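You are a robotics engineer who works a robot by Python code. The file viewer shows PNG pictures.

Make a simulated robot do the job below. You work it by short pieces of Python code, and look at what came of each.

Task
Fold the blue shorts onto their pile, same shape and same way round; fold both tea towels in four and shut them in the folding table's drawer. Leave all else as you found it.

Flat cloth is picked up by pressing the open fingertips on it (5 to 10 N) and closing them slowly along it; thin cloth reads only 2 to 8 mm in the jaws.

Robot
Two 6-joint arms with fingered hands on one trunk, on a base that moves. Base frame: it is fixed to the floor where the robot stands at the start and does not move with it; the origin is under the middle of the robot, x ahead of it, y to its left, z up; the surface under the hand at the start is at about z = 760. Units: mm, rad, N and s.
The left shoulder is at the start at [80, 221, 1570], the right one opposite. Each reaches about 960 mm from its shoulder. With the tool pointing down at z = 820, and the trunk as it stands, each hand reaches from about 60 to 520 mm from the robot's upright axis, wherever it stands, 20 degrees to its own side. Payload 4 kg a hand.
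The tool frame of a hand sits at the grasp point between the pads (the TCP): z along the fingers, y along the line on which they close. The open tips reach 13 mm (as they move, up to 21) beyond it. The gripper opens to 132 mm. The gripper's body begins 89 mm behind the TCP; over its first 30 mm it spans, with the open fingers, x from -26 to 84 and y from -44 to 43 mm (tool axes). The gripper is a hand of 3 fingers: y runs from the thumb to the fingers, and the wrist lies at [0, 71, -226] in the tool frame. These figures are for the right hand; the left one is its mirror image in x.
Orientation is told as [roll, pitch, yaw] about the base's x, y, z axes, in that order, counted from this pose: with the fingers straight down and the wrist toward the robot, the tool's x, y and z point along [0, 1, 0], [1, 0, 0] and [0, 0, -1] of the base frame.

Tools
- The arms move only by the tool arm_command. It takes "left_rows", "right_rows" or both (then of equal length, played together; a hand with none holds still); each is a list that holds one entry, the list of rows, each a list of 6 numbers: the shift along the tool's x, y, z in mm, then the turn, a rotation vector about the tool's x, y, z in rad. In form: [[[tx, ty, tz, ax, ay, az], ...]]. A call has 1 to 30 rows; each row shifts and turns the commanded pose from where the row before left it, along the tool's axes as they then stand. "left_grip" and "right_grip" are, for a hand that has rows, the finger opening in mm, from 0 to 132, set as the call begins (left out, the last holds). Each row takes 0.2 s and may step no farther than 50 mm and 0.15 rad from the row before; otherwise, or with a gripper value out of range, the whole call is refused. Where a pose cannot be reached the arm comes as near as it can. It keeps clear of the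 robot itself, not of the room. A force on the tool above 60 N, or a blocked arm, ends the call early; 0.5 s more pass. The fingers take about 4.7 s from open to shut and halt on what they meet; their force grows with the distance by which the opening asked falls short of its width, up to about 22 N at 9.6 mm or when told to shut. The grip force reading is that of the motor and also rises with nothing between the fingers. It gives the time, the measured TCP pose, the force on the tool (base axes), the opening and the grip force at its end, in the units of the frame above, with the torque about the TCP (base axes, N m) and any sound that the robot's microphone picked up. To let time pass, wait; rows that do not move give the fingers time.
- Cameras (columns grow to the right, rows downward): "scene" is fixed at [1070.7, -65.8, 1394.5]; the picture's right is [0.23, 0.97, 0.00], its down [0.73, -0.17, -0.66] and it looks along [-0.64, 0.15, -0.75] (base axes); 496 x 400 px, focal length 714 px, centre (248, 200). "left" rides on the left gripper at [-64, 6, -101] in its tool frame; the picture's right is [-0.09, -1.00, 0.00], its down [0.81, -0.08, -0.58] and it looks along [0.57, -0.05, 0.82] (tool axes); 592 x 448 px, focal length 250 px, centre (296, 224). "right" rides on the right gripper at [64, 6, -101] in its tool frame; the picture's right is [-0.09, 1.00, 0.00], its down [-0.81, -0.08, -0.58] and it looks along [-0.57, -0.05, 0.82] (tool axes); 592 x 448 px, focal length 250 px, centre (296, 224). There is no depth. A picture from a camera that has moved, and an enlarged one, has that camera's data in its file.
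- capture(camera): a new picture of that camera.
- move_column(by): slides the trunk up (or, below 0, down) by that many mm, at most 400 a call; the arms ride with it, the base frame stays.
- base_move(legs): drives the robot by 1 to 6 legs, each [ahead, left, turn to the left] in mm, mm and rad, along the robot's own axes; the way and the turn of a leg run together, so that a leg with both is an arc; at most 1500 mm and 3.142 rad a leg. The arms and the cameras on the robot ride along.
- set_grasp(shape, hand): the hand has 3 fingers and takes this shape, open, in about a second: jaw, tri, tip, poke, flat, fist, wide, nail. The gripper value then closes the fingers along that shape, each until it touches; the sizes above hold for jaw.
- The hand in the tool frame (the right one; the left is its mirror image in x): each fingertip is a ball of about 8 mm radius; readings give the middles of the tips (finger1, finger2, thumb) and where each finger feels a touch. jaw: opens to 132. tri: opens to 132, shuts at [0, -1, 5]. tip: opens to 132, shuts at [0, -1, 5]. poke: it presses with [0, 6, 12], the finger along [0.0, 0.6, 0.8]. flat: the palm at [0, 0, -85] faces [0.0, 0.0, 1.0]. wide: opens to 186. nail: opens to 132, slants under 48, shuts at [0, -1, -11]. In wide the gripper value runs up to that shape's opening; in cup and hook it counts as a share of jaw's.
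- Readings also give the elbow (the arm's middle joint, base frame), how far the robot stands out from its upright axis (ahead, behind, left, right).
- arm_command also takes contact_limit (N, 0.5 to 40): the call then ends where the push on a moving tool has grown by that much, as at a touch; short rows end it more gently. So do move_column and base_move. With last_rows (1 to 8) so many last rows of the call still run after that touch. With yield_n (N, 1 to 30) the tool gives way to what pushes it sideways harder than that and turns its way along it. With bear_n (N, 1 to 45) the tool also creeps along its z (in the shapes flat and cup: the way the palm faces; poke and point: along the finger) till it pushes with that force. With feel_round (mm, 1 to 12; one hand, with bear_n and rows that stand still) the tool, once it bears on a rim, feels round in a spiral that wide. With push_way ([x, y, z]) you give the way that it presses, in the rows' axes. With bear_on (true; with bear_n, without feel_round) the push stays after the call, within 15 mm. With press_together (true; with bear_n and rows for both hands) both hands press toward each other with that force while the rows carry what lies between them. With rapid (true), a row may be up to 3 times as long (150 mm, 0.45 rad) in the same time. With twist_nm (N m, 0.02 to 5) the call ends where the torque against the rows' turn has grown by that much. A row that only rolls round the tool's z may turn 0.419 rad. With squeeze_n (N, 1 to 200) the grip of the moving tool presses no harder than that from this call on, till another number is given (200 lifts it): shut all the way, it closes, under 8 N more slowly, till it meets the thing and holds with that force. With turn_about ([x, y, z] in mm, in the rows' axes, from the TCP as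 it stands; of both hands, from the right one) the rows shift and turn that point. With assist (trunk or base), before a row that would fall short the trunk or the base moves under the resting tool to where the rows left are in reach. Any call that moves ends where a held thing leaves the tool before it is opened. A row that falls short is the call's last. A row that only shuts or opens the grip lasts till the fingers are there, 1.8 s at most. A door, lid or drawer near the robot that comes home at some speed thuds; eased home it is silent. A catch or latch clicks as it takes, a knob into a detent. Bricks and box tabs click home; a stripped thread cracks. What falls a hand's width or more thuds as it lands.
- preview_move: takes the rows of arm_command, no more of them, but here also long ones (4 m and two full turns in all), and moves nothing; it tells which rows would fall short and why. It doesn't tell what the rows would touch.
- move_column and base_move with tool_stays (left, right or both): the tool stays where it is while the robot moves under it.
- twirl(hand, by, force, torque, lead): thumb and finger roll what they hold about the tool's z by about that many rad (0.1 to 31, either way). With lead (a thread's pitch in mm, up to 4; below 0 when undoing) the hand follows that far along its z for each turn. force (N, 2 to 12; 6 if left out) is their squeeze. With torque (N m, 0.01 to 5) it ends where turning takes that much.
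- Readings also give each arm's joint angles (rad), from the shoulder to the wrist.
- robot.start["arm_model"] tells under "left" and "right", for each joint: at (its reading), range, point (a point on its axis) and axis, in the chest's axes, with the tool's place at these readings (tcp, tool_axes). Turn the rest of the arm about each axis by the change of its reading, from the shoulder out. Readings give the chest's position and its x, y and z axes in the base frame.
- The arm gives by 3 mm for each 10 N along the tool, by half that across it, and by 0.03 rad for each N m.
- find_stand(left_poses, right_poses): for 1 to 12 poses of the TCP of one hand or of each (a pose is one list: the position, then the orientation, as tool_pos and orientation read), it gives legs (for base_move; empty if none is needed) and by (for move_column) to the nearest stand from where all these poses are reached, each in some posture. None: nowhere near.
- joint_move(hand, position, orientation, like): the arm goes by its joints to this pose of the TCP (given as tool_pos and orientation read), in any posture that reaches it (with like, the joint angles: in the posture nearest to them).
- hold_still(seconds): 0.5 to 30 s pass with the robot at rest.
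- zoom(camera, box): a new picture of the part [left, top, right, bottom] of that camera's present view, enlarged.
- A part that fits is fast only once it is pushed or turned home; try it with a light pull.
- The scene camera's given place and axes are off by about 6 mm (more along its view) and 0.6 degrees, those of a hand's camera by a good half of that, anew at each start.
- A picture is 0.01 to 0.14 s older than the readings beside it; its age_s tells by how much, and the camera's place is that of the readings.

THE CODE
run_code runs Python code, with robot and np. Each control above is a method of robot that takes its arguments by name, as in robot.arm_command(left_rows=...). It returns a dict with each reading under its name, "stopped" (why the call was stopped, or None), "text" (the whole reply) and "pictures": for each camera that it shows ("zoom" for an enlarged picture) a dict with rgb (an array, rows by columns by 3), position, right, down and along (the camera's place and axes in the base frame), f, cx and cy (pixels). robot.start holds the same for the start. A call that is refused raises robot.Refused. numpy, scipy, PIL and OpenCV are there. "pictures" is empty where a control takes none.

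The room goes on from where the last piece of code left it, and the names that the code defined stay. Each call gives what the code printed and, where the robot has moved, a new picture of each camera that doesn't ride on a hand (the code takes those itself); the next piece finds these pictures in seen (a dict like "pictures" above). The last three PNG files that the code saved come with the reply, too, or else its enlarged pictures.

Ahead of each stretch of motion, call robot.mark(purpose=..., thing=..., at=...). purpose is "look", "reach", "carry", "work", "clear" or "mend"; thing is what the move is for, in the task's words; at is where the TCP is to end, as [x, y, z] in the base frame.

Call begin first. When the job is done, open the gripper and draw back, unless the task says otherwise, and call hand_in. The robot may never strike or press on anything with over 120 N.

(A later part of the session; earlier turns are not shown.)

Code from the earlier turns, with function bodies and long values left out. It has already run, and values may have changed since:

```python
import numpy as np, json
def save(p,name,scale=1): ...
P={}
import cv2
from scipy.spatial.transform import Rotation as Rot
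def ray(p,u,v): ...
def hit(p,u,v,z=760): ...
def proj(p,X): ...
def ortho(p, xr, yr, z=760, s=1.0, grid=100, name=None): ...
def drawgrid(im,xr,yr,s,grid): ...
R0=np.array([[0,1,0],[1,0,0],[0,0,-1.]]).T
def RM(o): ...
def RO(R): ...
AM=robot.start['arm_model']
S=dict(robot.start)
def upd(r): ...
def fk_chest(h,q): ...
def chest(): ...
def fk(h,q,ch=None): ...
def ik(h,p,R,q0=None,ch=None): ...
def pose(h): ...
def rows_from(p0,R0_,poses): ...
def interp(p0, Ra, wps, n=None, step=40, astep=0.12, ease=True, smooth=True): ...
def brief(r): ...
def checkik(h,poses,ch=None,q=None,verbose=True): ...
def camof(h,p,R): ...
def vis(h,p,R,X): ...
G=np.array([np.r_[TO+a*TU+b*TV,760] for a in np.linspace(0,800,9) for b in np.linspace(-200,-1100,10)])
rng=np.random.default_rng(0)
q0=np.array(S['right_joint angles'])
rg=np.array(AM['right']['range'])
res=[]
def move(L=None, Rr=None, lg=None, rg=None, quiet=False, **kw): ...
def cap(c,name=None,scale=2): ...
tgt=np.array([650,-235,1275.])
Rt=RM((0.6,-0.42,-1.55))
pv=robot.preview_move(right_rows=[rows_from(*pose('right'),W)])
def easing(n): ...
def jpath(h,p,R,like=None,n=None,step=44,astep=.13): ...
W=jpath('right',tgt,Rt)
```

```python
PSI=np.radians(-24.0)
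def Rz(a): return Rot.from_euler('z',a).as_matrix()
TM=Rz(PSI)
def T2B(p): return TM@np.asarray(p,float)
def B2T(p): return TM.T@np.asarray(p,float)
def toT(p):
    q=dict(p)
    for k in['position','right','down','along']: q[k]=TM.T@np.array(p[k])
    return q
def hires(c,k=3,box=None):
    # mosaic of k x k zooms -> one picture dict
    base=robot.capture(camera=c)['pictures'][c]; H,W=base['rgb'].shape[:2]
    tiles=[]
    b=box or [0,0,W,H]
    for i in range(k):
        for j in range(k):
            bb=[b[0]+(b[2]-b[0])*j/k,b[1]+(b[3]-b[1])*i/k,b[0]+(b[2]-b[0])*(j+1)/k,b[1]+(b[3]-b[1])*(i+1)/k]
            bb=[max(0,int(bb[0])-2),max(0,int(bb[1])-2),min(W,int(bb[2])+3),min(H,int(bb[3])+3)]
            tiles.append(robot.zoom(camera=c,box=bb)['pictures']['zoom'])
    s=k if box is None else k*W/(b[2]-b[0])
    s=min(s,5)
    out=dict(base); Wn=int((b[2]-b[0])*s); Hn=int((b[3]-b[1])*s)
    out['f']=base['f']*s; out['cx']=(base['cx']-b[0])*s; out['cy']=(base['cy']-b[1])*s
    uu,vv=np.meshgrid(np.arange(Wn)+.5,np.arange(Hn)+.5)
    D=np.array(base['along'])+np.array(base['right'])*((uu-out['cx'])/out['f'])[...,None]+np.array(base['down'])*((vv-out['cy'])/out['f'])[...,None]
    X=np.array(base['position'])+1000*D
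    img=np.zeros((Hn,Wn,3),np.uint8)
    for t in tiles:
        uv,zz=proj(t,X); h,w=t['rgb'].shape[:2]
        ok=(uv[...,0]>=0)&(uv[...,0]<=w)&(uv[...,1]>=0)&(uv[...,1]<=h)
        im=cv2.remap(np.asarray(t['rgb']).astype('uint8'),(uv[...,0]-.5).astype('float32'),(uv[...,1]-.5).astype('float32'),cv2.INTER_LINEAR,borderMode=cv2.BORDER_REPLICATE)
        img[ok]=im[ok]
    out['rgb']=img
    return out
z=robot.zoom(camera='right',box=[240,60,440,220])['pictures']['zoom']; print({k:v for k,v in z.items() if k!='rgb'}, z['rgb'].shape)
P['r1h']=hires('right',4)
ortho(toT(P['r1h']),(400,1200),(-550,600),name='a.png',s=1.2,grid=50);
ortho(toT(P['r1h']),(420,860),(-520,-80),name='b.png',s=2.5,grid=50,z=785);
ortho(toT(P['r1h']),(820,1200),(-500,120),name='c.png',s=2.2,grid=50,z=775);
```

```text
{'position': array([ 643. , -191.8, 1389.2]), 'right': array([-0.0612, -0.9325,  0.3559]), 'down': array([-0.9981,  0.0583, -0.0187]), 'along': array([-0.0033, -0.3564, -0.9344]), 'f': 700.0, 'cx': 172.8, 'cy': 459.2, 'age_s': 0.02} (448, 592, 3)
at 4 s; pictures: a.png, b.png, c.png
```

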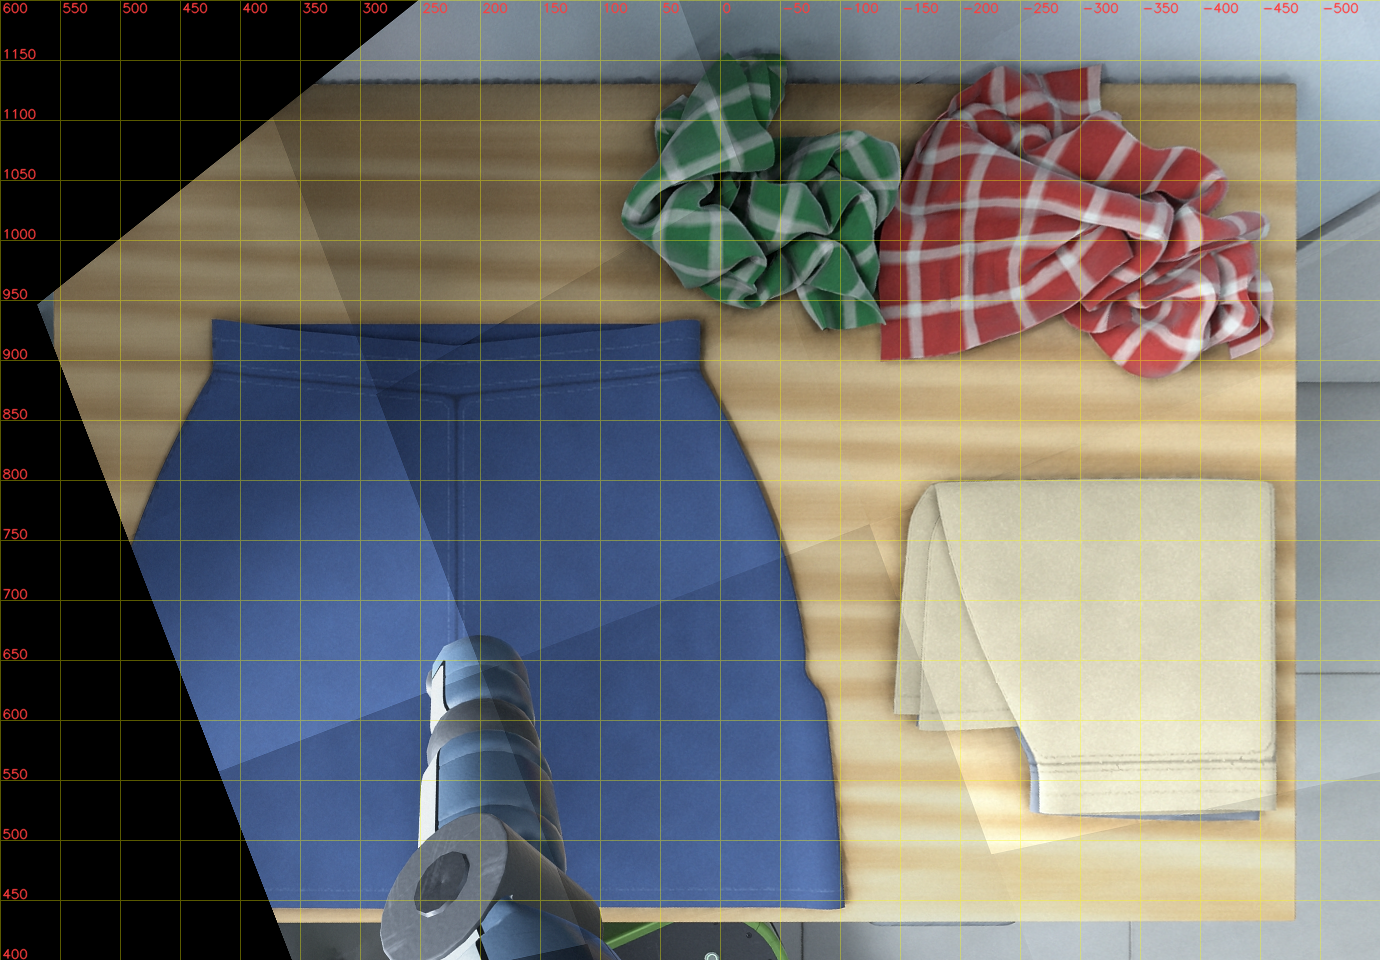

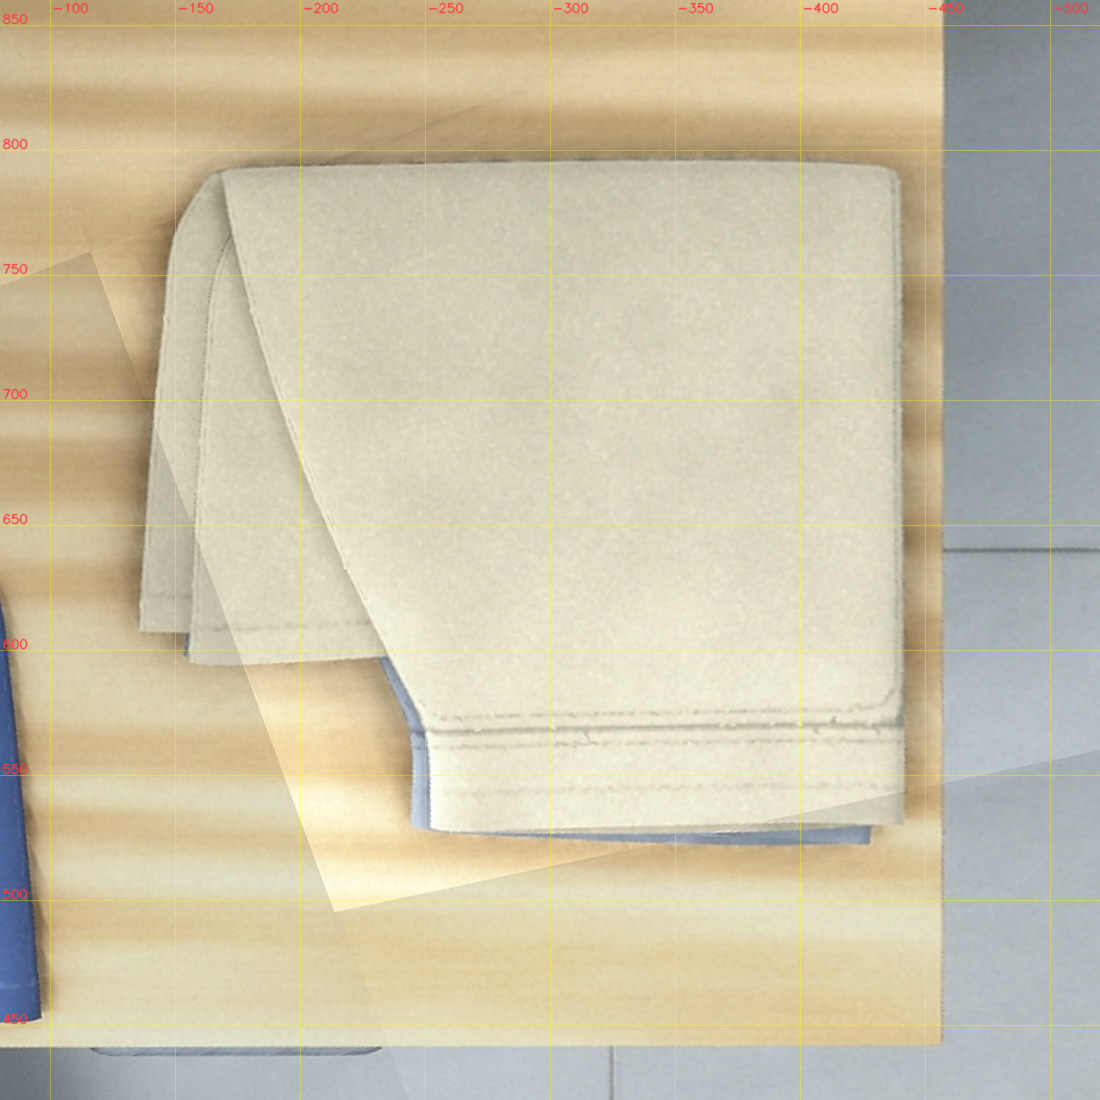

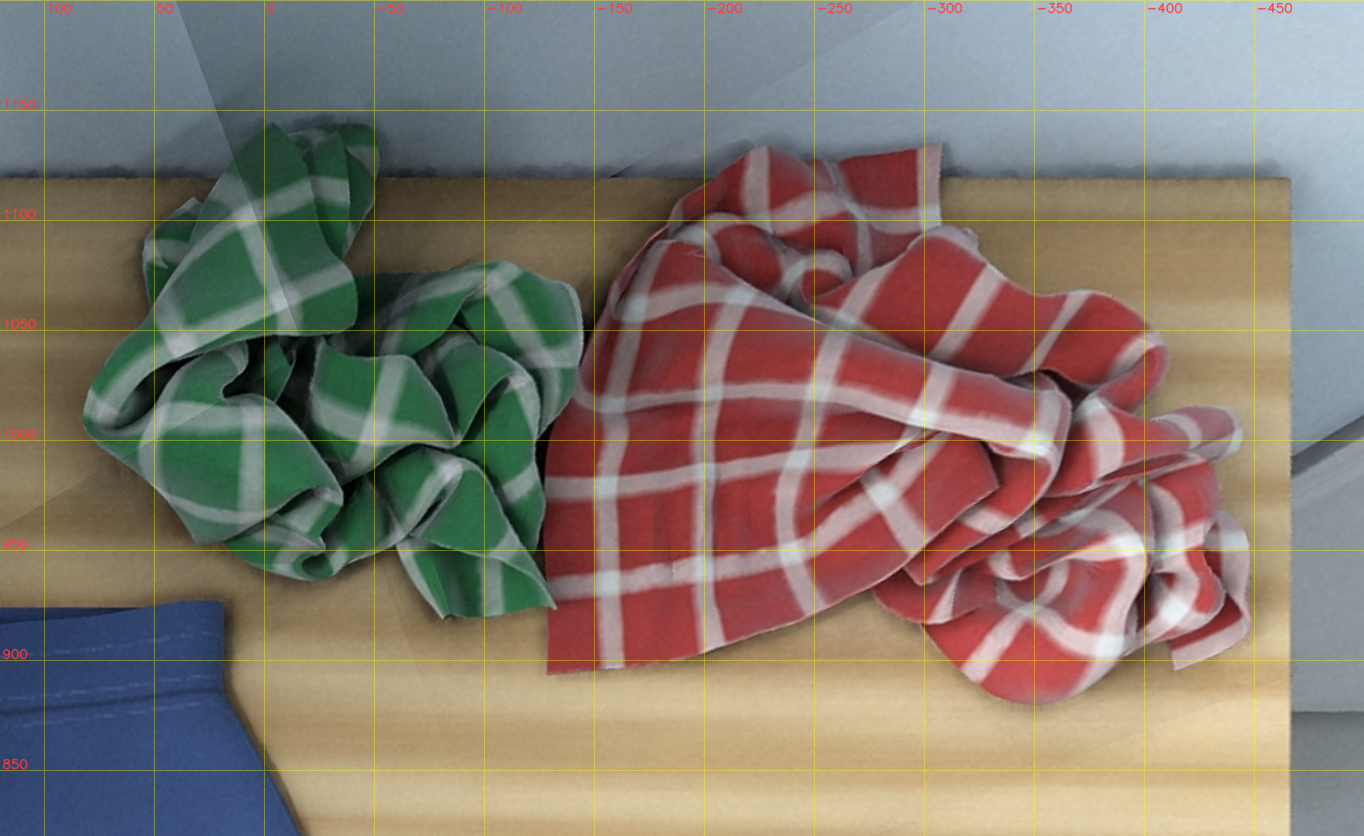

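```python
def tri(obs):
    A=np.zeros((3,3)); b=np.zeros(3)
    for p,u,v in obs:
        d=ray(p,u,v); M=np.eye(3)-np.outer(d,d); A+=M; b+=M@np.array(p['position'])
    X=np.linalg.solve(A,b)
    return X,[round(float(np.linalg.norm(np.cross(X-np.array(p['position']),ray(p,u,v)))),1) for p,u,v in obs]
r0,r1=P['right'],P['r1']
for nm,a,b in [('table FR',(335,756),(725,738)),('shorts hem',(391,389),(489,679)),('pile waist L',(495,655),(624,645)),('pile waist R',(450,784),(737,671)),('pile fold R',(745,829),(781,498)),('pile hem1',(698,547),(562,563)),('pile hem2',(661,572),(573,577)),('button',(311,73),(383,696)),('col corner',(135,95),(388,797))]:
    X,e=tri([(r0,a[0]/2,a[1]/2),(r1,b[0]/2,b[1]/2)]); print(nm,np.round(X),np.round(B2T(X)),e)
for z in [200,250,300]:
    print(z,[np.round(hit(P['scene'],u/2,v/2,z)).tolist() for u,v in[(215,345),(445,320),(120,330),(565,385),(435,222)]])
ortho(P['left'],(-400,700),(-100,900),z=250,name='a.png',s=1);
ortho(P['r1h'],(-400,700),(-700,500),z=250,name='b.png',s=1);
save(hires('left',3),'c.png',0.8)
```

```text
table FR [ 209. -608.  770.] [ 438. -470.  770.] [1.8, 1.8]
shorts hem [ 372. -274.  779.] [452. -99. 779.] [0.3, 0.3]
pile waist L [ 381. -448.  789.] [ 531. -255.  789.] [0.1, 0.1]
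pile waist R [ 309. -622.  788.] [ 535. -443.  788.] [0.3, 0.3]
pile fold R [ 548. -713.  796.] [ 791. -428.  796.] [1.3, 1.3]
pile hem1 [ 499. -372.  786.] [ 607. -137.  786.] [0.2, 0.2]
pile hem2 [ 480. -384.  790.] [ 595. -156.  790.] [0.0, 0.0]
button [  67. -117.   63.] [109. -80.  63.] [2.0, 2.0]
col corner [ -52. -129.  265.] [   5. -139.  265.] [4.2, 4.2]
200 [[-101.0, -122.0, 200.0], [-80.0, 143.0, 200.0], [-150.0, -227.0, 200.0], [51.0, 254.0, 200.0], [-250.0, 166.0, 200.0]]
250 [[-52.0, -120.0, 250.0], [-32.0, 135.0, 250.0], [-99.0, -220.0, 250.0], [93.0, 240.0, 250.0], [-194.0, 157.0, 250.0]]
300 [[-3.0, -118.0, 300.0], [17.0, 126.0, 300.0], [-48.0, -214.0, 300.0], [136.0, 227.0, 300.0], [-139.0, 147.0, 300.0]]
at 4 s; pictures: a.png, b.png, c.png
```

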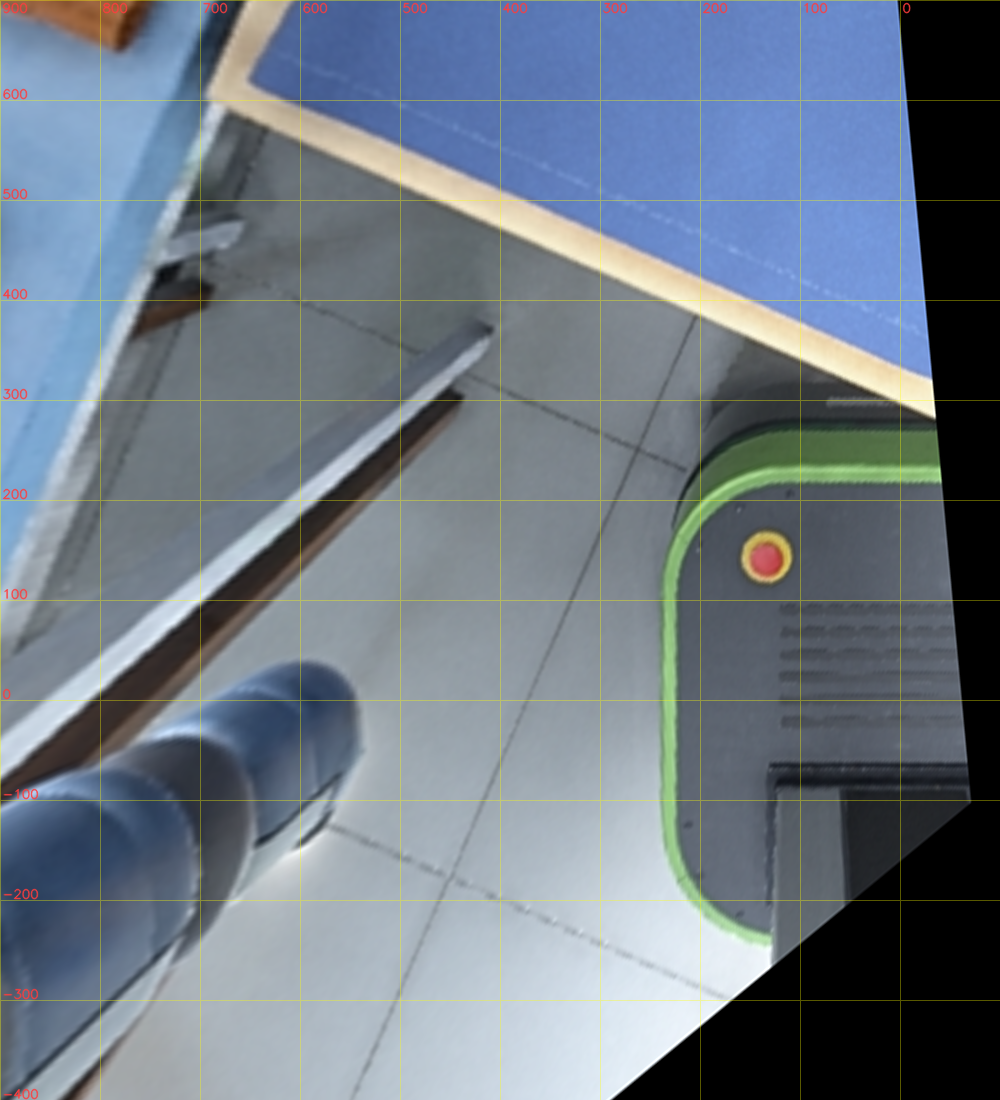

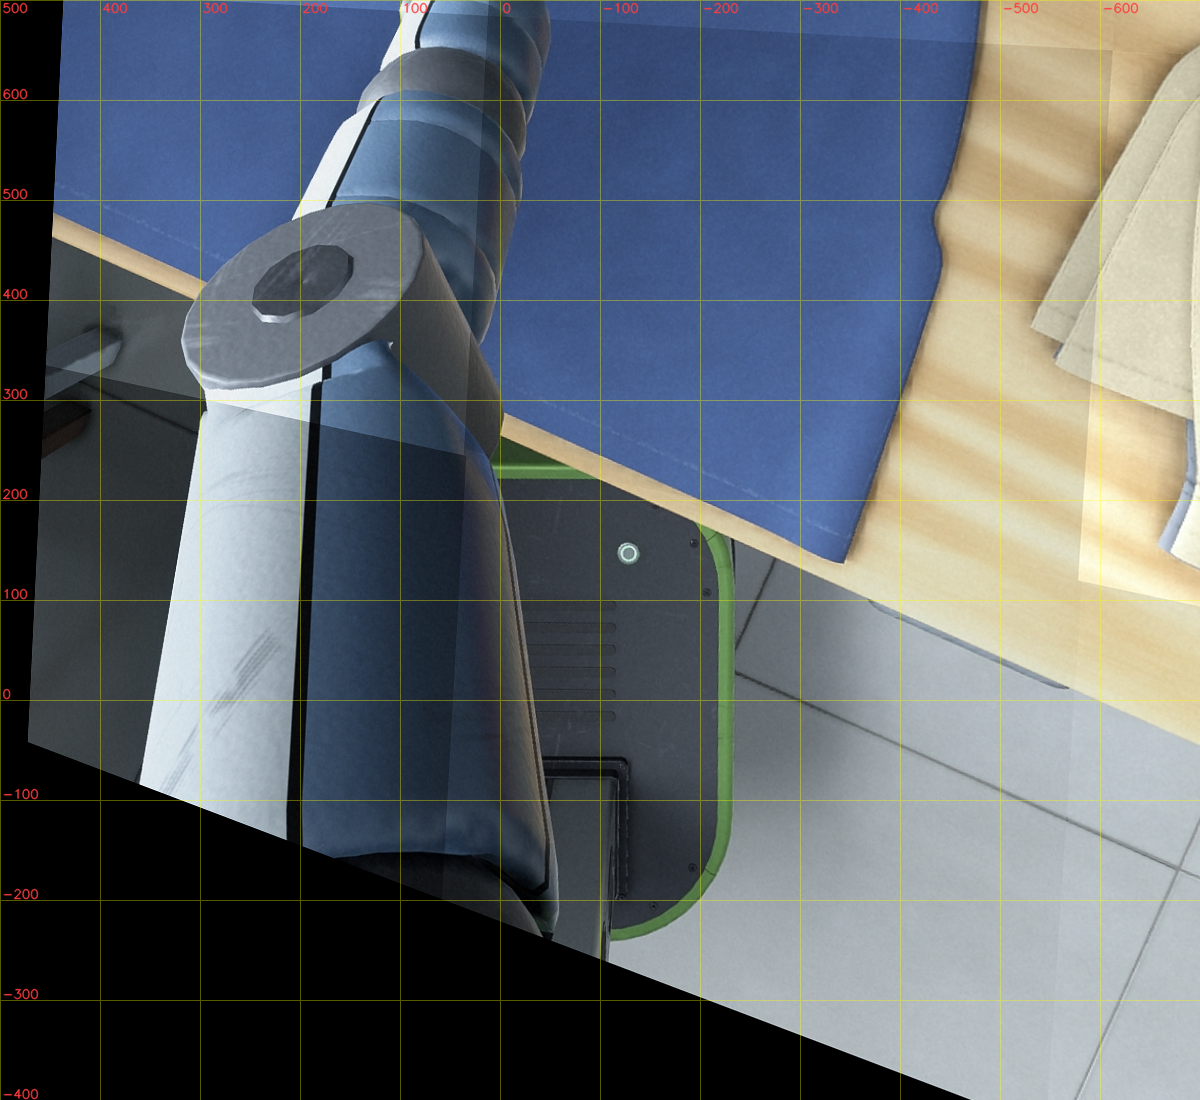

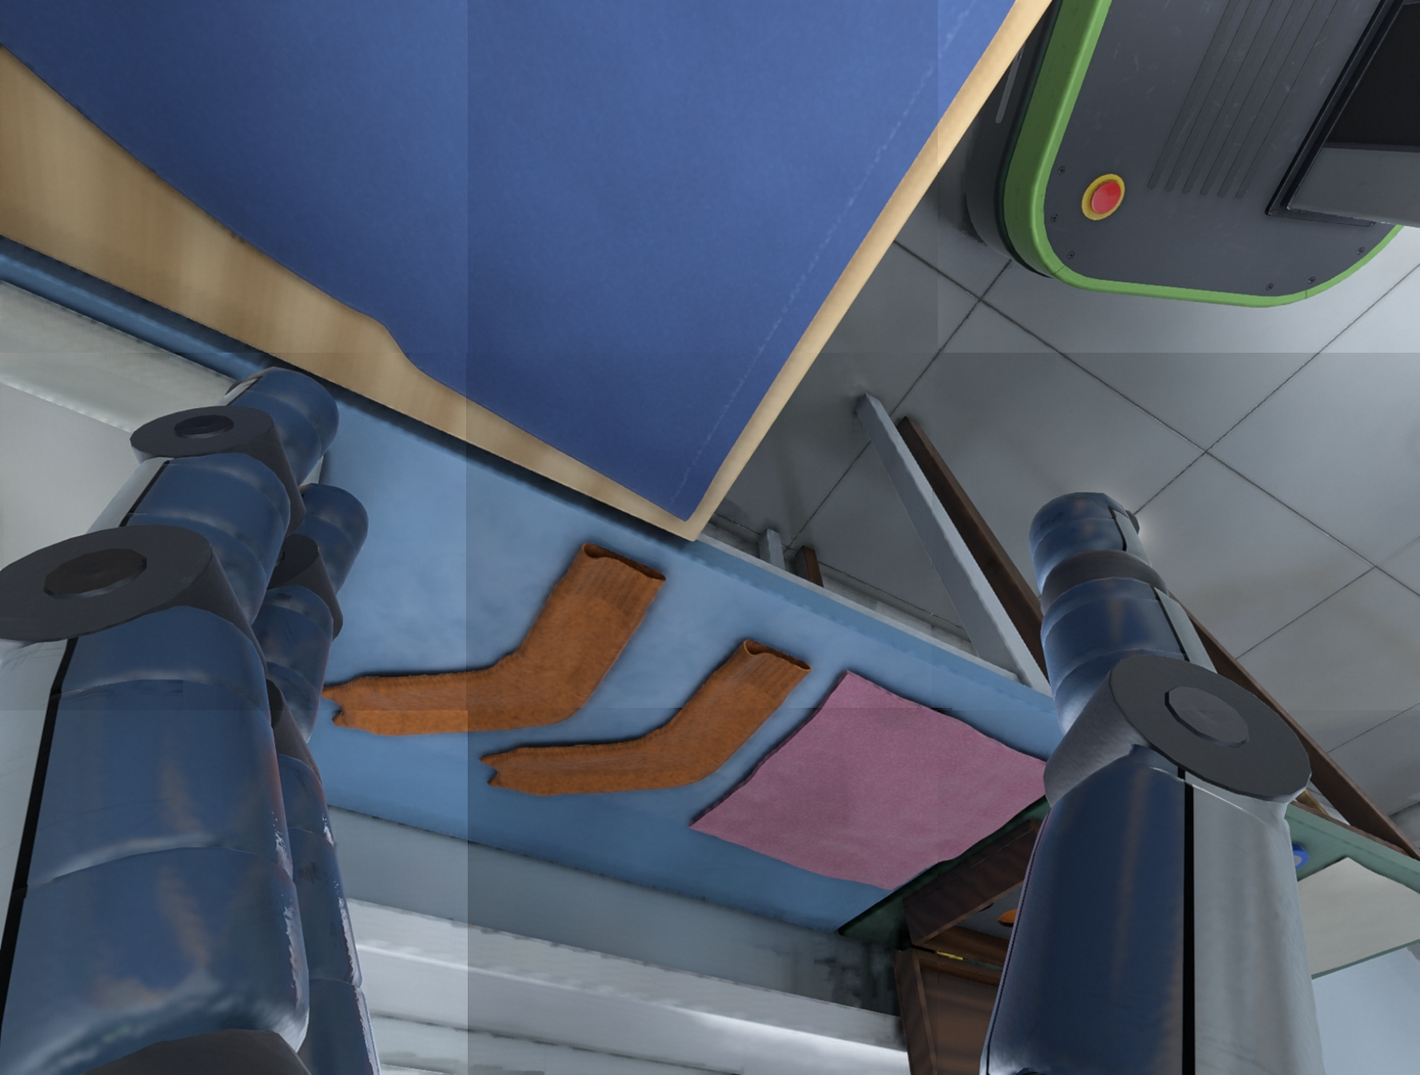

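```python
import math,time
def rot(a,t):
    x,y,z=a;c=math.cos(t);s=math.sin(t);C=1-c
    return np.array([[c+x*x*C,x*y*C-z*s,x*z*C+y*s],[y*x*C+z*s,c+y*y*C,y*z*C-x*s],[z*x*C-y*s,z*y*C+x*s,c+z*z*C]])
def cr(a,b): return np.array([a[1]*b[2]-a[2]*b[1],a[2]*b[0]-a[0]*b[2],a[0]*b[1]-a[1]*b[0]])
def ang(a,u,v):
    u=u-a*(a@u); v=v-a*(a@v); return math.atan2(a@cr(u,v),u@v)
KM={}
for h in['left','right']:
    m=AM[h]; A=[np.array(a)/max(np.linalg.norm(a),1e-9) for a in m['axis']]; Pt=[np.array(p) for p in m['point']]
    Rt0=Rot.from_matrix(np.array(m['tool_axes']).T).as_matrix()
    KM[h]=dict(A=A,P=Pt,Rt=Rt0,w=Rt0.T@(Pt[5]-np.array(m['tcp'])),at=np.array(m['at']),rg=np.array(m['range']),l1=np.linalg.norm(Pt[3]-Pt[1]),l2=np.linalg.norm(Pt[5]-Pt[3]))
def wrap(x): return (x+math.pi)%(2*math.pi)-math.pi
def aik(h,p,R,ch=None):
    # returns list of (q, margin, elbow, wrist)
    c,C=ch or chest(); k=KM[h]; A=k['A']; Pt=k['P']
    p=C.T@(np.asarray(p)-c); R=C.T@R; W=p+R@k['w']; Sh=Pt[1]
    d=np.linalg.norm(W-Sh); l1,l2=k['l1'],k['l2']
    if d>l1+l2-0.5 or d<abs(l1-l2)+1: return []
    d1=ang(A[0],Pt[5]-Sh,W-Sh); R1=rot(A[0],d1)
    bend=math.acos((d*d-l1*l1-l2*l2)/(2*l1*l2)); d4=bend-ang(A[3],Pt[3]-Sh,Pt[5]-Pt[3]); R4=rot(A[3],d4)
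    W1=Pt[3]+R4@(Pt[5]-Pt[3]); d2=ang(A[1],W1-Sh,R1.T@(W-Sh)); R2=rot(A[1],d2)
    M=(R1@R2@R4).T@R@k['Rt'].T
    a5,a6,a7=A[4],A[5],A[6]; u=a7; v=M@a7; cc=a5@a6
    al=(cc*(a6@u)-a5@v)/(cc*cc-1); be=(cc*(a5@v)-a6@u)/(cc*cc-1); n=cr(a5,a6)
    g2=(1-al*al-be*be-2*al*be*cc)/(n@n); out=[]
    E=c+C@(Sh+R1@R2@(Pt[3]-Sh))
    for sg in(1,-1):
        z=al*a5+be*a6+sg*math.sqrt(max(g2,0))*n
        d6=ang(a6,u,z); d5=ang(a5,z,v); M7=(rot(a5,d5)@rot(a6,d6)).T@M
        d7=ang(a7,a6,M7@a6)
        q=np.array([wrap(x) for x in k['at']+np.array([d1,d2,0,d4,d5,d6,d7])])
        mg=np.minimum(q-k['rg'][:,0],k['rg'][:,1]-q); mg[2]=9; mg[3]=min(mg[3],q[3]-0.15)
        out.append((q,mg.min(),E,c+C@W))
    out.sort(key=lambda o:o[0][5])
    return out
for h in['left','right']: print(aik(h,*pose(h))[0][0].round(3),S[h+'_joint angles'])
def stand_chest(a,b,hd,z):
    # in table frame
    C=Rz(hd); return np.array([a,b,z])+C@np.array([5,0,0]),C
def RT(yaw=0,roll=0,pitch=0):
    # table-frame tool orientation: yaw first, then tilt about table axes
    return rot((1,0,0),roll)@rot((0,1,0),pitch)@rot((0,0,1),yaw)@R0
t=time.time()
for zc in[1570,1470,1370,1270,1170]:
    line=[]
    for yaw in[0,-.785,-1.57,-2.36,.785,1.57,2.36]:
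        ok=[x for x in range(100,1000,10) if (lambda s:s and s[0][1]>0.03)(aik('right',[x,-150,770],RT(yaw),stand_chest(0,0,0,zc)))]
        line.append((min(ok),max(ok)) if ok else None)
    print(zc,line)
print(time.time()-t)
```

```text
[-0.101  0.837  0.     0.438  0.071 -1.973  0.105] [-0.101, 0.792, 0.0, 0.531, 0.072, -2.018, 0.108]
[ 0.011  0.419  0.     2.004  0.375 -1.932  1.436] [0.01, 0.414, 0.0, 2.021, 0.375, -1.941, 1.44]
1570 [(100, 430), (100, 460), (100, 510), (130, 560), (100, 440), (100, 490), (100, 540)]
1470 [(100, 540), (100, 570), (100, 620), (130, 670), (100, 550), (100, 600), (100, 650)]
1370 [(620, 620), (100, 640), (100, 690), (130, 740), (610, 630), (340, 670), (130, 730)]
1270 [None, (680, 690), (170, 740), (220, 790), None, (570, 730), (190, 780)]
1170 [None, None, (600, 770), (360, 820), None, (680, 760), (330, 810)]
0.34841084480285645
at 4 s; pictures: none, as the robot has not moved
```

```python
def segd(p1,q1,p2,q2):
    ts=np.linspace(0,1,7)[:,None]; A=p1+(q1-p1)*ts; B=p2+(q2-p2)*ts
    return np.linalg.norm(A[:,None]-B[None],axis=2).min()
def best(h,p,R,ch):
    s=aik(h,p,R,ch)
    if not s: return None
    return s[0]
def tilt_y(R,t): return R@rot((0,1,0),t)
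def base_front(hd): return (260-110)*(abs(math.cos(hd))+abs(math.sin(hd)))+110
def foldarc(a,b0,b1,s,k=.85):
    r=(b1-b0)/2; th=s*math.pi
    return np.array([a,b0+r-r*math.cos(th),772+k*abs(r)*math.sin(th)])
out=[]
t=time.time()
for hd in np.radians([0,15,24,35,45,60]):
  for a in[120,170,220,270,320]:
    for b in[-100,-30,40,110,180,250]:
      for zc in[1270,1370,1470]:
        ch=stand_chest(a,b,hd,zc); sc={}
        for h,(aa,b0,b1) in dict(right=(905,30,410),left=(470,-85,525)).items():
            bb=None
            for yaw in np.radians([-180,-135,-90,-45,0,45,90,135]):
                mg=9
                for s in[1,0,.5]:
                    o=best(h,foldarc(aa,b0,b1,s),RT(yaw,roll=-0.6*s),ch)
                    mg=min(mg,o[1] if o else -9)
                    if mg<0: break
                if bb is None or mg>bb[0]: bb=(mg,round(math.degrees(yaw)))
            sc[h]=bb
            if bb[0]<0: break
        if len(sc)==2 and sc['left'][0]>0: out.append((round(min(sc['left'][0],sc['right'][0]),2),round(math.degrees(hd)),a,b,zc,round(a+base_front(hd)-433),sc['left'][1],sc['right'][1]))
print(time.time()-t,len(out))
out.sort(key=lambda o:(o[5],-o[0]))
for o in out[:40]: print(o)
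```

```text
0.28745532035827637 7
(np.float64(0.02), 60, 120, 180, 1270, 2, -180, -135)
(np.float64(0.07), 45, 120, 250, 1270, 9, -180, -135)
(np.float64(0.03), 45, 170, 250, 1270, 59, -180, -135)
(np.float64(0.0), 45, 170, 250, 1370, 59, 135, -135)
(np.float64(0.06), 35, 220, 250, 1370, 106, -180, -90)
(np.float64(0.01), 35, 270, 250, 1370, 156, -180, -180)
(np.float64(0.03), 45, 270, 180, 1370, 159, 135, -90)
at 4 s; pictures: none, as the robot has not moved
```

```python
def mg_of(h,p,R,ch):
    s=aik(h,p,R,ch); return s[0][1] if s else -9
for hd in np.radians([10,24,35]):
  for a in[130,200,270]:
    for zc in[1370,1470]:
      rows=[]
      for yL,yR in [(0,0),(-45,-45),(0,-45),(-45,-135),(180,-135),(180,180),(135,-135),(-90,-90),(45,-90)]:
        pk=[b for b in range(-250,260,25) if min(mg_of('left',[470,-85,770],RT(np.radians(yL)),stand_chest(a,b,hd,zc)),mg_of('right',[905,30,770],RT(np.radians(yR)),stand_chest(a,b,hd,zc)))>0.03]
        pl=[b for b in range(-250,260,25) if min(mg_of('left',[470,525,780],RT(np.radians(yL),roll=-.35),stand_chest(a,b,hd,zc)),mg_of('right',[905,410,780],RT(np.radians(yR),roll=-.35,pitch=-.3),stand_chest(a,b,hd,zc)))>0.03]
        if pk and pl: rows.append(((yL,yR),(min(pk),max(pk)),(min(pl),max(pl))))
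      print(round(math.degrees(hd)),a,zc,rows)
```

```text
10 130 1370 []
10 130 1470 []
10 200 1370 []
10 200 1470 []
10 270 1370 [((180, 180), (-175, 150), (250, 250)), ((-90, -90), (200, 200), (200, 250))]
10 270 1470 []
24 130 1370 []
24 130 1470 []
24 200 1370 [((180, 180), (-175, 125), (225, 250)), ((-90, -90), (150, 150), (200, 250))]
24 200 1470 []
24 270 1370 [((180, -135), (-175, 250), (125, 150)), ((180, 180), (-250, 125), (175, 250)), ((135, -135), (-175, 250), (150, 150)), ((-90, -90), (175, 175), (125, 250))]
24 270 1470 [((-45, -135), (25, 100), (225, 250)), ((180, -135), (-175, 200), (225, 250)), ((135, -135), (-175, 225), (225, 250)), ((-90, -90), (-125, 100), (225, 250))]
35 130 1370 [((180, -135), (-175, 200), (225, 250)), ((180, 180), (-175, 75), (225, 250)), ((135, -135), (-175, 225), (225, 250)), ((-90, -90), (-100, 75), (225, 250))]
35 130 1470 []
35 200 1370 [((180, -135), (-250, 225), (250, 250)), ((180, 180), (-250, 100), (175, 250)), ((135, -135), (-250, 250), (250, 250)), ((-90, -90), (-225, 125), (125, 250))]
35 200 1470 [((-45, -135), (-75, 0), (225, 225)), ((180, -135), (-150, 150), (225, 225)), ((135, -135), (-150, 200), (225, 225)), ((-90, -90), (-75, 25), (250, 250))]
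35 270 1370 [((180, -135), (-175, 200), (75, 100)), ((180, 180), (-250, 100), (125, 250)), ((135, -135), (-175, 250), (75, 100)), ((-90, -90), (-250, -250), (75, 250))]
35 270 1470 [((-45, -45), (25, 75), (225, 250)), ((-45, -135), (25, 75), (150, 225)), ((180, -135), (-200, 175), (150, 225)), ((180, 180), (-225, 100), (225, 250)), ((135, -135), (-200, 225), (150, 225)), ((-90, -90), (-200, 75), (150, 250))]
at 4 s; pictures: none, as the robot has not moved
```

```python
def RB(RTm): return TM@RTm
tgt=np.array([270,-10,900.]); Rt=RB(RT(0,pitch=-0.15))
print(aik('left',tgt,Rt)[0][:2])
W=jpath('left',tgt,Rt); print(len(W)); print(np.round([w[0] for w in W]).tolist())
pv=robot.preview_move(left_rows=[rows_from(*pose('left'),W)]); print(pv['text'])
```

```text
(array([-0.83377278, -0.12066452,  0.        ,  1.62970958,  0.23381018,
       -2.00759349,  0.46022266]), np.float64(-0.0004634905223692698))
13
[[617.0, 144.0, 976.0], [600.0, 117.0, 962.0], [576.0, 88.0, 946.0], [549.0, 62.0, 932.0], [519.0, 40.0, 920.0], [487.0, 21.0, 910.0], [454.0, 6.0, 902.0], [419.0, -6.0, 897.0], [384.0, -13.0, 894.0], [349.0, -16.0, 893.0], [314.0, -16.0, 894.0], [285.0, -13.0, 898.0], [270.0, -10.0, 900.0]]
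every row is in reach
left fingertips at the last pose, as now bent (base frame): [[330.0, -51.0, 907.0], [340.0, -29.0, 907.0], [201.0, 20.0, 885.0]]
at 4 s; pictures: scene
```

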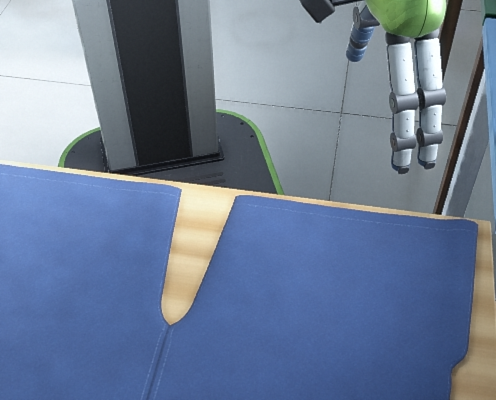

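```python
for hd in np.radians([12,24]):
  for a in[280,330]:
    for zc in[1370,1420,1470]:
      rows=[]
      for yL,yR in [(160,-160),(180,180),(150,180)]:
        pk=[b for b in range(-250,260,25) if min(mg_of('left',[480,-85,770],RT(np.radians(yL)),stand_chest(a,b,hd,zc)),mg_of('right',[895,30,770],RT(np.radians(yR)),stand_chest(a,b,hd,zc)))>0.08]
        pl=[b for b in range(-250,260,25) if min(mg_of('left',[480,525,780],RT(np.radians(yL),roll=-.5),stand_chest(a,b,hd,zc)),mg_of('right',[895,410,780],RT(np.radians(yR),roll=-.5,pitch=-.2),stand_chest(a,b,hd,zc)))>0.05]
        rows.append(((yL,yR),(min(pk),max(pk)) if pk else None,(min(pl),max(pl)) if pl else None))
      print(round(math.degrees(hd)),a,zc,rows)
ch=stand_chest(300,0,np.radians(24),1400)
print(aik('left',[480,-85,770],RT(np.radians(160)),ch)); print(aik('right',[895,30,770],RT(np.radians(-160)),ch))
ch=stand_chest(300,220,np.radians(24),1400)
print(aik('left',[480,525,780],RT(np.radians(160),roll=-.5),ch)); print(aik('right',[895,410,780],RT(np.radians(-160),roll=-.5,pitch=-.2),ch))
```

```text
12 280 1370 [((160, -160), (-225, 250), (225, 250)), ((180, 180), (-200, 150), (250, 250)), ((150, 180), (-175, 150), (250, 250))]
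12 280 1420 [((160, -160), (-175, 250), None), ((180, 180), (-150, 150), None), ((150, 180), (-150, 150), None)]
12 280 1470 [((160, -160), (-125, 225), None), ((180, 180), (-100, 150), None), ((150, 180), (-100, 150), None)]
12 330 1370 [((160, -160), (-250, 250), (225, 250)), ((180, 180), (-250, 150), (225, 250)), ((150, 180), (-225, 150), None)]
12 330 1420 [((160, -160), (-225, 250), (250, 250)), ((180, 180), (-200, 150), None), ((150, 180), (-200, 150), None)]
12 330 1470 [((160, -160), (-175, 225), None), ((180, 180), (-150, 175), None), ((150, 180), (-150, 175), None)]
24 280 1370 [((160, -160), (-200, 250), (175, 250)), ((180, 180), (-250, 125), (200, 250)), ((150, 180), (-250, 125), (200, 250))]
24 280 1420 [((160, -160), (-200, 250), (225, 250)), ((180, 180), (-225, 125), (250, 250)), ((150, 180), (-225, 125), (250, 250))]
24 280 1470 [((160, -160), (-200, 225), None), ((180, 180), (-175, 125), None), ((150, 180), (-150, 125), None)]
24 330 1370 [((160, -160), (-225, 175), (150, 250)), ((180, 180), (-250, 125), (175, 250)), ((150, 180), (-250, 125), (200, 250))]
24 330 1420 [((160, -160), (-225, 175), (175, 250)), ((180, 180), (-250, 125), (225, 250)), ((150, 180), (-250, 125), (225, 250))]
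24 330 1470 [((160, -160), (-225, 175), (225, 250)), ((180, 180), (-225, 125), None), ((150, 180), (-200, 150), None)]
[(array([-1.57807595, -0.15410952,  0.        ,  1.75315506, -0.53619771,
       -1.13597796, -2.21672162]), np.float64(0.28942405017512085), array([ 276.31988064,  253.40443294, 1023.93398363]), array([413.57009623, -60.88733186, 995.59822056])), (array([-1.57807595, -0.15410952,  0.        ,  1.75315506,  2.6054682 ,
        1.13600585,  0.92475882]), np.float64(0.256871796470318), array([ 276.31988064,  253.40443294, 1023.93398363]), array([413.57009623, -60.88733186, 995.59822056]))]
[(array([-0.02684753,  0.0629979 ,  0.        ,  1.51860885, -0.07948321,
       -0.89038357, -3.01713497]), np.float64(-0.015164971687928741), array([ 519.42312558, -141.93081135, 1028.73835251]), array([828.51943148,   5.78078339, 995.57961689])), (array([-0.02684753,  0.0629979 ,  0.        ,  1.51860885,  3.06199208,
        0.89058996,  0.12456709]), np.float64(-0.1996520808521205), array([ 519.42312558, -141.93081135, 1028.73835251]), array([828.51943148,   5.78078339, 995.57961689]))]
[(array([ 0.57692428, -0.36780293,  0.        ,  1.84191181,  0.95029195,
       -1.65829321,  1.97342193]), np.float64(0.34883678515569816), array([ 230.20416213,  371.67608002, 1036.49294455]), array([413.57009623, 654.31840548, 966.42083545])), (array([ 0.57692428, -0.36780293,  0.        ,  1.84191181, -2.1912798 ,
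        1.65832111, -1.16825826]), np.float64(0.34880889199834364), array([ 230.20416213,  371.67608002, 1036.49294455]), array([413.57009623, 654.31840548, 966.42083545]))]
[(array([-0.51823713,  0.52259197,  0.        ,  0.79694391, -0.87575245,
       -1.04241764, -2.44898279]), np.float64(0.5529872090571994), array([ 594.08370674,  228.84613877, 1094.98191398]), array([785.02886519, 488.40641014, 974.039131  ])), (array([-0.51823713,  0.52259197,  0.        ,  0.79694391,  2.2657412 ,
        1.04262403,  0.6926993 ]), np.float64(0.5965988030122529), array([ 594.08370674,  228.84613877, 1094.98191398]), array([785.02886519, 488.40641014, 974.039131  ]))]
at 4 s; pictures: none, as the robot has not moved
```

```python
def pathmg(h,poses,chs):
    # normal wrist branch, continuity of roll
    mg=9; prev=None
    for (p,R),ch in zip(poses,chs):
        s=aik(h,p,R,ch)
        if not s: return -9
        q=s[0][0]
        if prev is not None and np.abs(q-prev).max()>2.5: return -8
        prev=q; mg=min(mg,s[0][1])
        if mg<0: return mg
    return mg
SS=[1,.85,.7,.5,.3,.15,0]
out=[];t=time.time()
for hd in np.radians([12,24,36,48]):
  for a in[260,300,340]:
    for b in[100,140,180,220]:
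      for zc in[1350,1400,1450,1500]:
        ch=stand_chest(a,b,hd,zc); sc={}
        for h,(aa,b0,b1),yaws in [('right',(900,35,405),[-180,-160,-135,-110,-90,-45,160,135]),('left',(475,-80,520),[-110,-90,-70,-45,-20,0,45,90])]:
            ok=[]
            for yaw in yaws:
                for roll in[.6,.4,.2,0]:
                    m=max(pathmg(h,[(foldarc(aa,b0,b1,s),RT(np.radians(yaw),roll=-roll*s,pitch=-pt*min(1,s*3))) for s in SS],[ch]*7) for pt in[0,.3])
                    if m>0.03: ok.append((yaw,roll)); break
            sc[h]=ok
            if not ok: break
        if len(sc)==2 and sc['left']: print(round(math.degrees(hd)),a,b,zc,'L',sc['left'],'R',sc['right'])
print(time.time()-t)
```

```text
12 340 220 1500 L [(45, 0)] R [(-110, 0.2), (-90, 0.2)]
24 260 180 1450 L [(90, 0)] R [(-135, 0), (-110, 0.2), (-90, 0.2)]
24 260 220 1450 L [(90, 0.2)] R [(-135, 0), (-110, 0.4), (-90, 0.4), (160, 0)]
24 300 180 1500 L [(90, 0)] R [(-110, 0.2), (-90, 0)]
24 300 220 1500 L [(90, 0.2)] R [(-135, 0), (-110, 0.2), (-90, 0.2), (-45, 0)]
24 340 180 1500 L [(90, 0)] R [(-110, 0.2), (-90, 0.2), (-45, 0)]
24 340 220 1500 L [(90, 0)] R [(-110, 0.4), (-90, 0.4), (-45, 0.2), (160, 0)]
36 260 140 1450 L [(90, 0)] R [(-110, 0.4), (-90, 0.2), (-45, 0), (160, 0)]
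36 260 140 1500 L [(90, 0)] R [(-110, 0), (-90, 0)]
36 260 180 1450 L [(90, 0)] R [(-135, 0), (-110, 0.4), (-90, 0.4), (160, 0.2), (135, 0)]
36 260 180 1500 L [(90, 0.2)] R [(-135, 0), (-110, 0.2), (-90, 0.2)]
36 260 220 1400 L [(90, 0)] R [(-135, 0), (-110, 0.6), (-90, 0.6), (160, 0.4), (135, 0.4)]
36 260 220 1450 L [(90, 0.2)] R [(-135, 0), (-110, 0.6), (-90, 0.6), (160, 0.2), (135, 0.2)]
36 300 140 1500 L [(90, 0)] R [(-110, 0.2), (-90, 0.2), (-45, 0)]
36 300 180 1450 L [(90, 0)] R [(-110, 0.6), (-90, 0.6), (160, 0.2), (135, 0)]
36 300 180 1500 L [(90, 0.2)] R [(-110, 0.4), (-90, 0.4), (-45, 0.2), (160, 0)]
36 300 220 1450 L [(90, 0.2)] R [(-135, 0), (-110, 0.6), (-90, 0.6), (160, 0.4), (135, 0.2)]
36 300 220 1500 L [(90, 0.2)] R [(-135, 0), (-110, 0.6), (-90, 0.4), (-45, 0.2), (160, 0.2), (135, 0)]
36 340 180 1500 L [(90, 0)] R [(-110, 0.4), (-90, 0.4), (-45, 0.2), (160, 0), (135, 0)]
36 340 220 1450 L [(90, 0)] R [(-110, 0.6), (-90, 0.6), (160, 0.4), (135, 0.2)]
36 340 220 1500 L [(90, 0.2)] R [(-110, 0.6), (-90, 0.6), (-45, 0.4), (160, 0.2), (135, 0)]
48 260 100 1500 L [(90, 0)] R [(-110, 0.2), (-90, 0.2)]
48 260 140 1450 L [(90, 0)] R [(-110, 0.6), (-90, 0.6), (160, 0.2), (135, 0)]
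48 260 140 1500 L [(90, 0.2)] R [(-135, 0), (-110, 0.4), (-90, 0.4), (-45, 0), (160, 0)]
48 260 180 1450 L [(90, 0.2)] R [(-135, 0), (-110, 0.6), (-90, 0.6), (160, 0.4), (135, 0.2)]
48 260 180 1500 L [(90, 0.4)] R [(-135, 0), (-110, 0.4), (-90, 0.4), (-45, 0.2), (160, 0), (135, 0)]
48 260 220 1400 L [(90, 0.2)] R [(-135, 0.2), (-110, 0.6), (-90, 0.6), (160, 0.6), (135, 0.6)]
48 260 220 1450 L [(90, 0.4)] R [(-135, 0.2), (-110, 0.6), (-90, 0.6), (160, 0.4), (135, 0.4)]
48 300 140 1500 L [(90, 0)] R [(-110, 0.4), (-90, 0.4), (-45, 0.2), (160, 0), (135, 0)]
48 300 180 1450 L [(90, 0)] R [(-135, 0), (-110, 0.6), (-90, 0.6), (160, 0.4), (135, 0.2)]
48 300 180 1500 L [(90, 0.2)] R [(-135, 0), (-110, 0.6), (-90, 0.6), (-45, 0.4), (160, 0.2), (135, 0)]
48 340 140 1500 L [(90, 0)] R [(-110, 0.4), (-90, 0.6), (-45, 0.4), (160, 0.2), (135, 0)]
7.621883153915405
at 4 s; pictures: none, as the robot has not moved
```

```python
for hd,a,bp,bl in[(24,270,-50,200),(12,300,-50,210),(12,340,-50,210),(0,350,-50,220)]:
  for zc in[1400,1450,1500,1570]:
    chp=stand_chest(a,bp,np.radians(hd),zc); chl=stand_chest(a,bl,np.radians(hd),zc); s=''
    for h,(aa,b0,b1),yaws in [('right',(900,35,405),[-90,-135,180]),('left',(475,-80,520),[-90,0,90,120])]:
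        for yaw in yaws:
            m0=mg_of(h,[aa,b0,770],RT(np.radians(yaw)),chp)
            rr=[(roll,pt) for roll in[0,.2,.4,.6,.8] for pt in[.5,.25,0] if mg_of(h,[aa,b1,780],RT(np.radians(yaw),roll=-roll,pitch=-pt),chl)>.04]
            s+=f" {h[0]}{yaw}:{m0:.2f},{rr[-1] if rr else None}"
    print(hd,a,zc,s)
for nm,(u,v) in dict(grayfoot=(725,330),brownfoot=(757,350)).items(): print(nm,B2T(hit(P['left'],u/2,v/2,0)))
```

```text
24 270 1400  r-90:0.74,(0.6, 0.5) r-135:0.29,(0.6, 0.25) r180:0.58,(0.4, 0.25) l-90:-0.15,(0.8, 0) l0:-0.08,(0.2, 0.5) l90:0.73,(0, 0.25) l120:0.13,(0.4, 0.25)
24 270 1450  r-90:0.76,(0.4, 0.25) r-135:0.36,(0.4, 0.25) r180:0.67,(0.2, 0.25) l-90:-0.01,(0.8, 0) l0:0.06,(0.6, 0.5) l90:0.73,(0.2, 0.25) l120:0.17,(0.4, 0)
24 270 1500  r-90:0.38,(0.2, 0.5) r-135:0.47,(0, 0.25) r180:0.65,None l-90:0.15,(0.8, 0) l0:0.20,(0.8, 0.5) l90:0.73,(0.4, 0.5) l120:0.22,(0.6, 0)
24 270 1570  r-90:-9.00,None r-135:-9.00,None r180:-9.00,None l-90:0.43,(0.8, 0) l0:0.47,(0.8, 0.25) l90:0.72,(0.4, 0) l120:0.35,(0.6, 0)
12 300 1400  r-90:0.79,(0.6, 0.5) r-135:0.24,(0.6, 0.5) r180:0.64,(0.2, 0) l-90:-0.22,(0.8, 0) l0:-0.00,(0.4, 0.5) l90:0.63,None l120:-0.09,(0, 0)
12 300 1450  r-90:0.63,(0.4, 0.5) r-135:0.30,(0.4, 0.5) r180:0.75,(0, 0) l-90:-0.08,(0.8, 0) l0:0.12,(0.4, 0.5) l90:0.71,(0, 0) l120:-0.08,(0.2, 0)
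12 300 1500  r-90:-9.00,(0, 0.5) r-135:0.44,None r180:0.46,None l-90:0.07,(0.8, 0) l0:0.25,(0.8, 0.5) l90:0.72,(0.2, 0.25) l120:-0.07,(0.4, 0)
12 300 1570  r-90:-9.00,None r-135:-9.00,None r180:-9.00,None l-90:0.32,(0.8, 0) l0:0.47,(0.8, 0) l90:0.72,(0.6, 0) l120:-0.04,(0.6, 0)
12 340 1400  r-90:0.77,(0.6, 0.25) r-135:0.17,(0.6, 0.25) r180:0.67,(0.4, 0.25) l-90:-0.25,(0.8, 0) l0:0.06,(0.4, 0.5) l90:0.48,None l120:0.14,(0, 0)
12 340 1450  r-90:0.86,(0.4, 0.25) r-135:0.22,(0.4, 0.25) r180:0.77,(0.2, 0.25) l-90:-0.11,(0.8, 0) l0:0.18,(0.6, 0.5) l90:0.55,(0, 0) l120:0.17,(0, 0)
12 340 1500  r-90:0.54,(0.2, 0.5) r-135:0.30,(0.2, 0.25) r180:0.70,None l-90:0.04,(0.8, 0) l0:0.30,(0.8, 0.5) l90:0.57,(0, 0) l120:0.23,(0.2, 0)
12 340 1570  r-90:-9.00,None r-135:-9.00,None r180:-9.00,None l-90:0.29,(0.8, 0) l0:0.50,(0.8, 0) l90:0.57,(0.2, 0) l120:0.36,(0.6, 0)
0 350 1400  r-90:0.83,(0.6, 0.5) r-135:0.18,(0.6, 0.5) r180:0.69,(0.2, 0.25) l-90:-0.28,(0.8, 0) l0:0.16,(0.4, 0.5) l90:0.18,None l120:0.34,None
0 350 1450  r-90:0.60,(0.4, 0.5) r-135:0.24,(0.2, 0.25) r180:0.76,(0, 0.25) l-90:-0.14,(0.8, 0) l0:0.27,(0.6, 0.5) l90:0.23,None l120:0.34,(0, 0)
0 350 1500  r-90:-9.00,(0, 0.5) r-135:0.37,None r180:0.37,None l-90:0.01,(0.8, 0) l0:0.39,(0.8, 0.5) l90:0.28,(0, 0) l120:0.34,(0, 0)
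0 350 1570  r-90:-9.00,None r-135:-9.00,None r180:-9.00,None l-90:0.25,(0.8, 0) l0:0.57,(0.8, 0) l90:0.44,(0.2, 0) l120:0.34,(0.4, 0)
grayfoot [ 57.84342495 575.53660109   0.        ]
brownfoot [-38.00726552 578.11733243   0.        ]
at 4 s; pictures: none, as the robot has not moved
```

```python
tl=np.array([165,-105,930.]); Rl=RB(RT(0,pitch=-0.15))
tr=np.array([590,-165,930.]); Rr_=RB(RT(np.radians(-90)))
print(aik('left',tl,Rl)[0][:2],aik('right',tr,Rr_)[0][:2])
WL=jpath('left',tl,Rl,n=17); WR=jpath('right',tr,Rr_,n=17)
pv=robot.preview_move(left_rows=[rows_from(*pose('left'),WL)],right_rows=[rows_from(*pose('right'),WR)]); print(pv['text'])
print(min(np.linalg.norm(a[0]-b[0]) for a,b in zip(WL,WR)))
print(np.round([np.r_[a[0],b[0]] for a,b in zip(WL,WR)]).tolist())
```

```text
(array([-1.23760098, -0.05454068,  0.        ,  1.6504839 ,  0.42323322,
       -1.95749088,  0.90811087]), np.float64(0.04963912057236497)) (array([ 0.01847181,  0.28878376,  0.        ,  1.20156668,  0.67250803,
       -1.25408963,  1.83258566]), np.float64(0.7530403713673959))
every row is in reach
left fingertips at the last pose, as now bent (base frame): [[225.0, -146.0, 937.0], [235.0, -124.0, 937.0], [95.0, -75.0, 915.0]]
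right fingertips at the last pose, as now bent (base frame): [[571.0, -238.0, 925.0], [549.0, -229.0, 925.0], [620.0, -97.0, 926.0]]
308.0692386097357
[[620.0, 141.0, 980.0, 651.0, -232.0, 1267.0], [608.0, 108.0, 971.0, 655.0, -228.0, 1249.0], [590.0, 72.0, 961.0, 659.0, -224.0, 1228.0], [568.0, 38.0, 952.0, 661.0, -219.0, 1206.0], [543.0, 7.0, 944.0, 662.0, -215.0, 1184.0], [516.0, -22.0, 937.0, 662.0, -210.0, 1161.0], [486.0, -47.0, 931.0, 661.0, -205.0, 1138.0], [454.0, -69.0, 926.0, 658.0, -201.0, 1116.0], [420.0, -87.0, 923.0, 654.0, -196.0, 1093.0], [385.0, -101.0, 920.0, 649.0, -192.0, 1070.0], [350.0, -112.0, 919.0, 643.0, -187.0, 1047.0], [314.0, -118.0, 918.0, 636.0, -183.0, 1024.0], [278.0, -121.0, 919.0, 627.0, -178.0, 1002.0], [242.0, -120.0, 921.0, 617.0, -174.0, 980.0], [208.0, -116.0, 924.0, 606.0, -170.0, 958.0], [180.0, -109.0, 928.0, 596.0, -167.0, 940.0], [165.0, -105.0, 930.0, 590.0, -165.0, 930.0]]
at 4 s; pictures: scene
```

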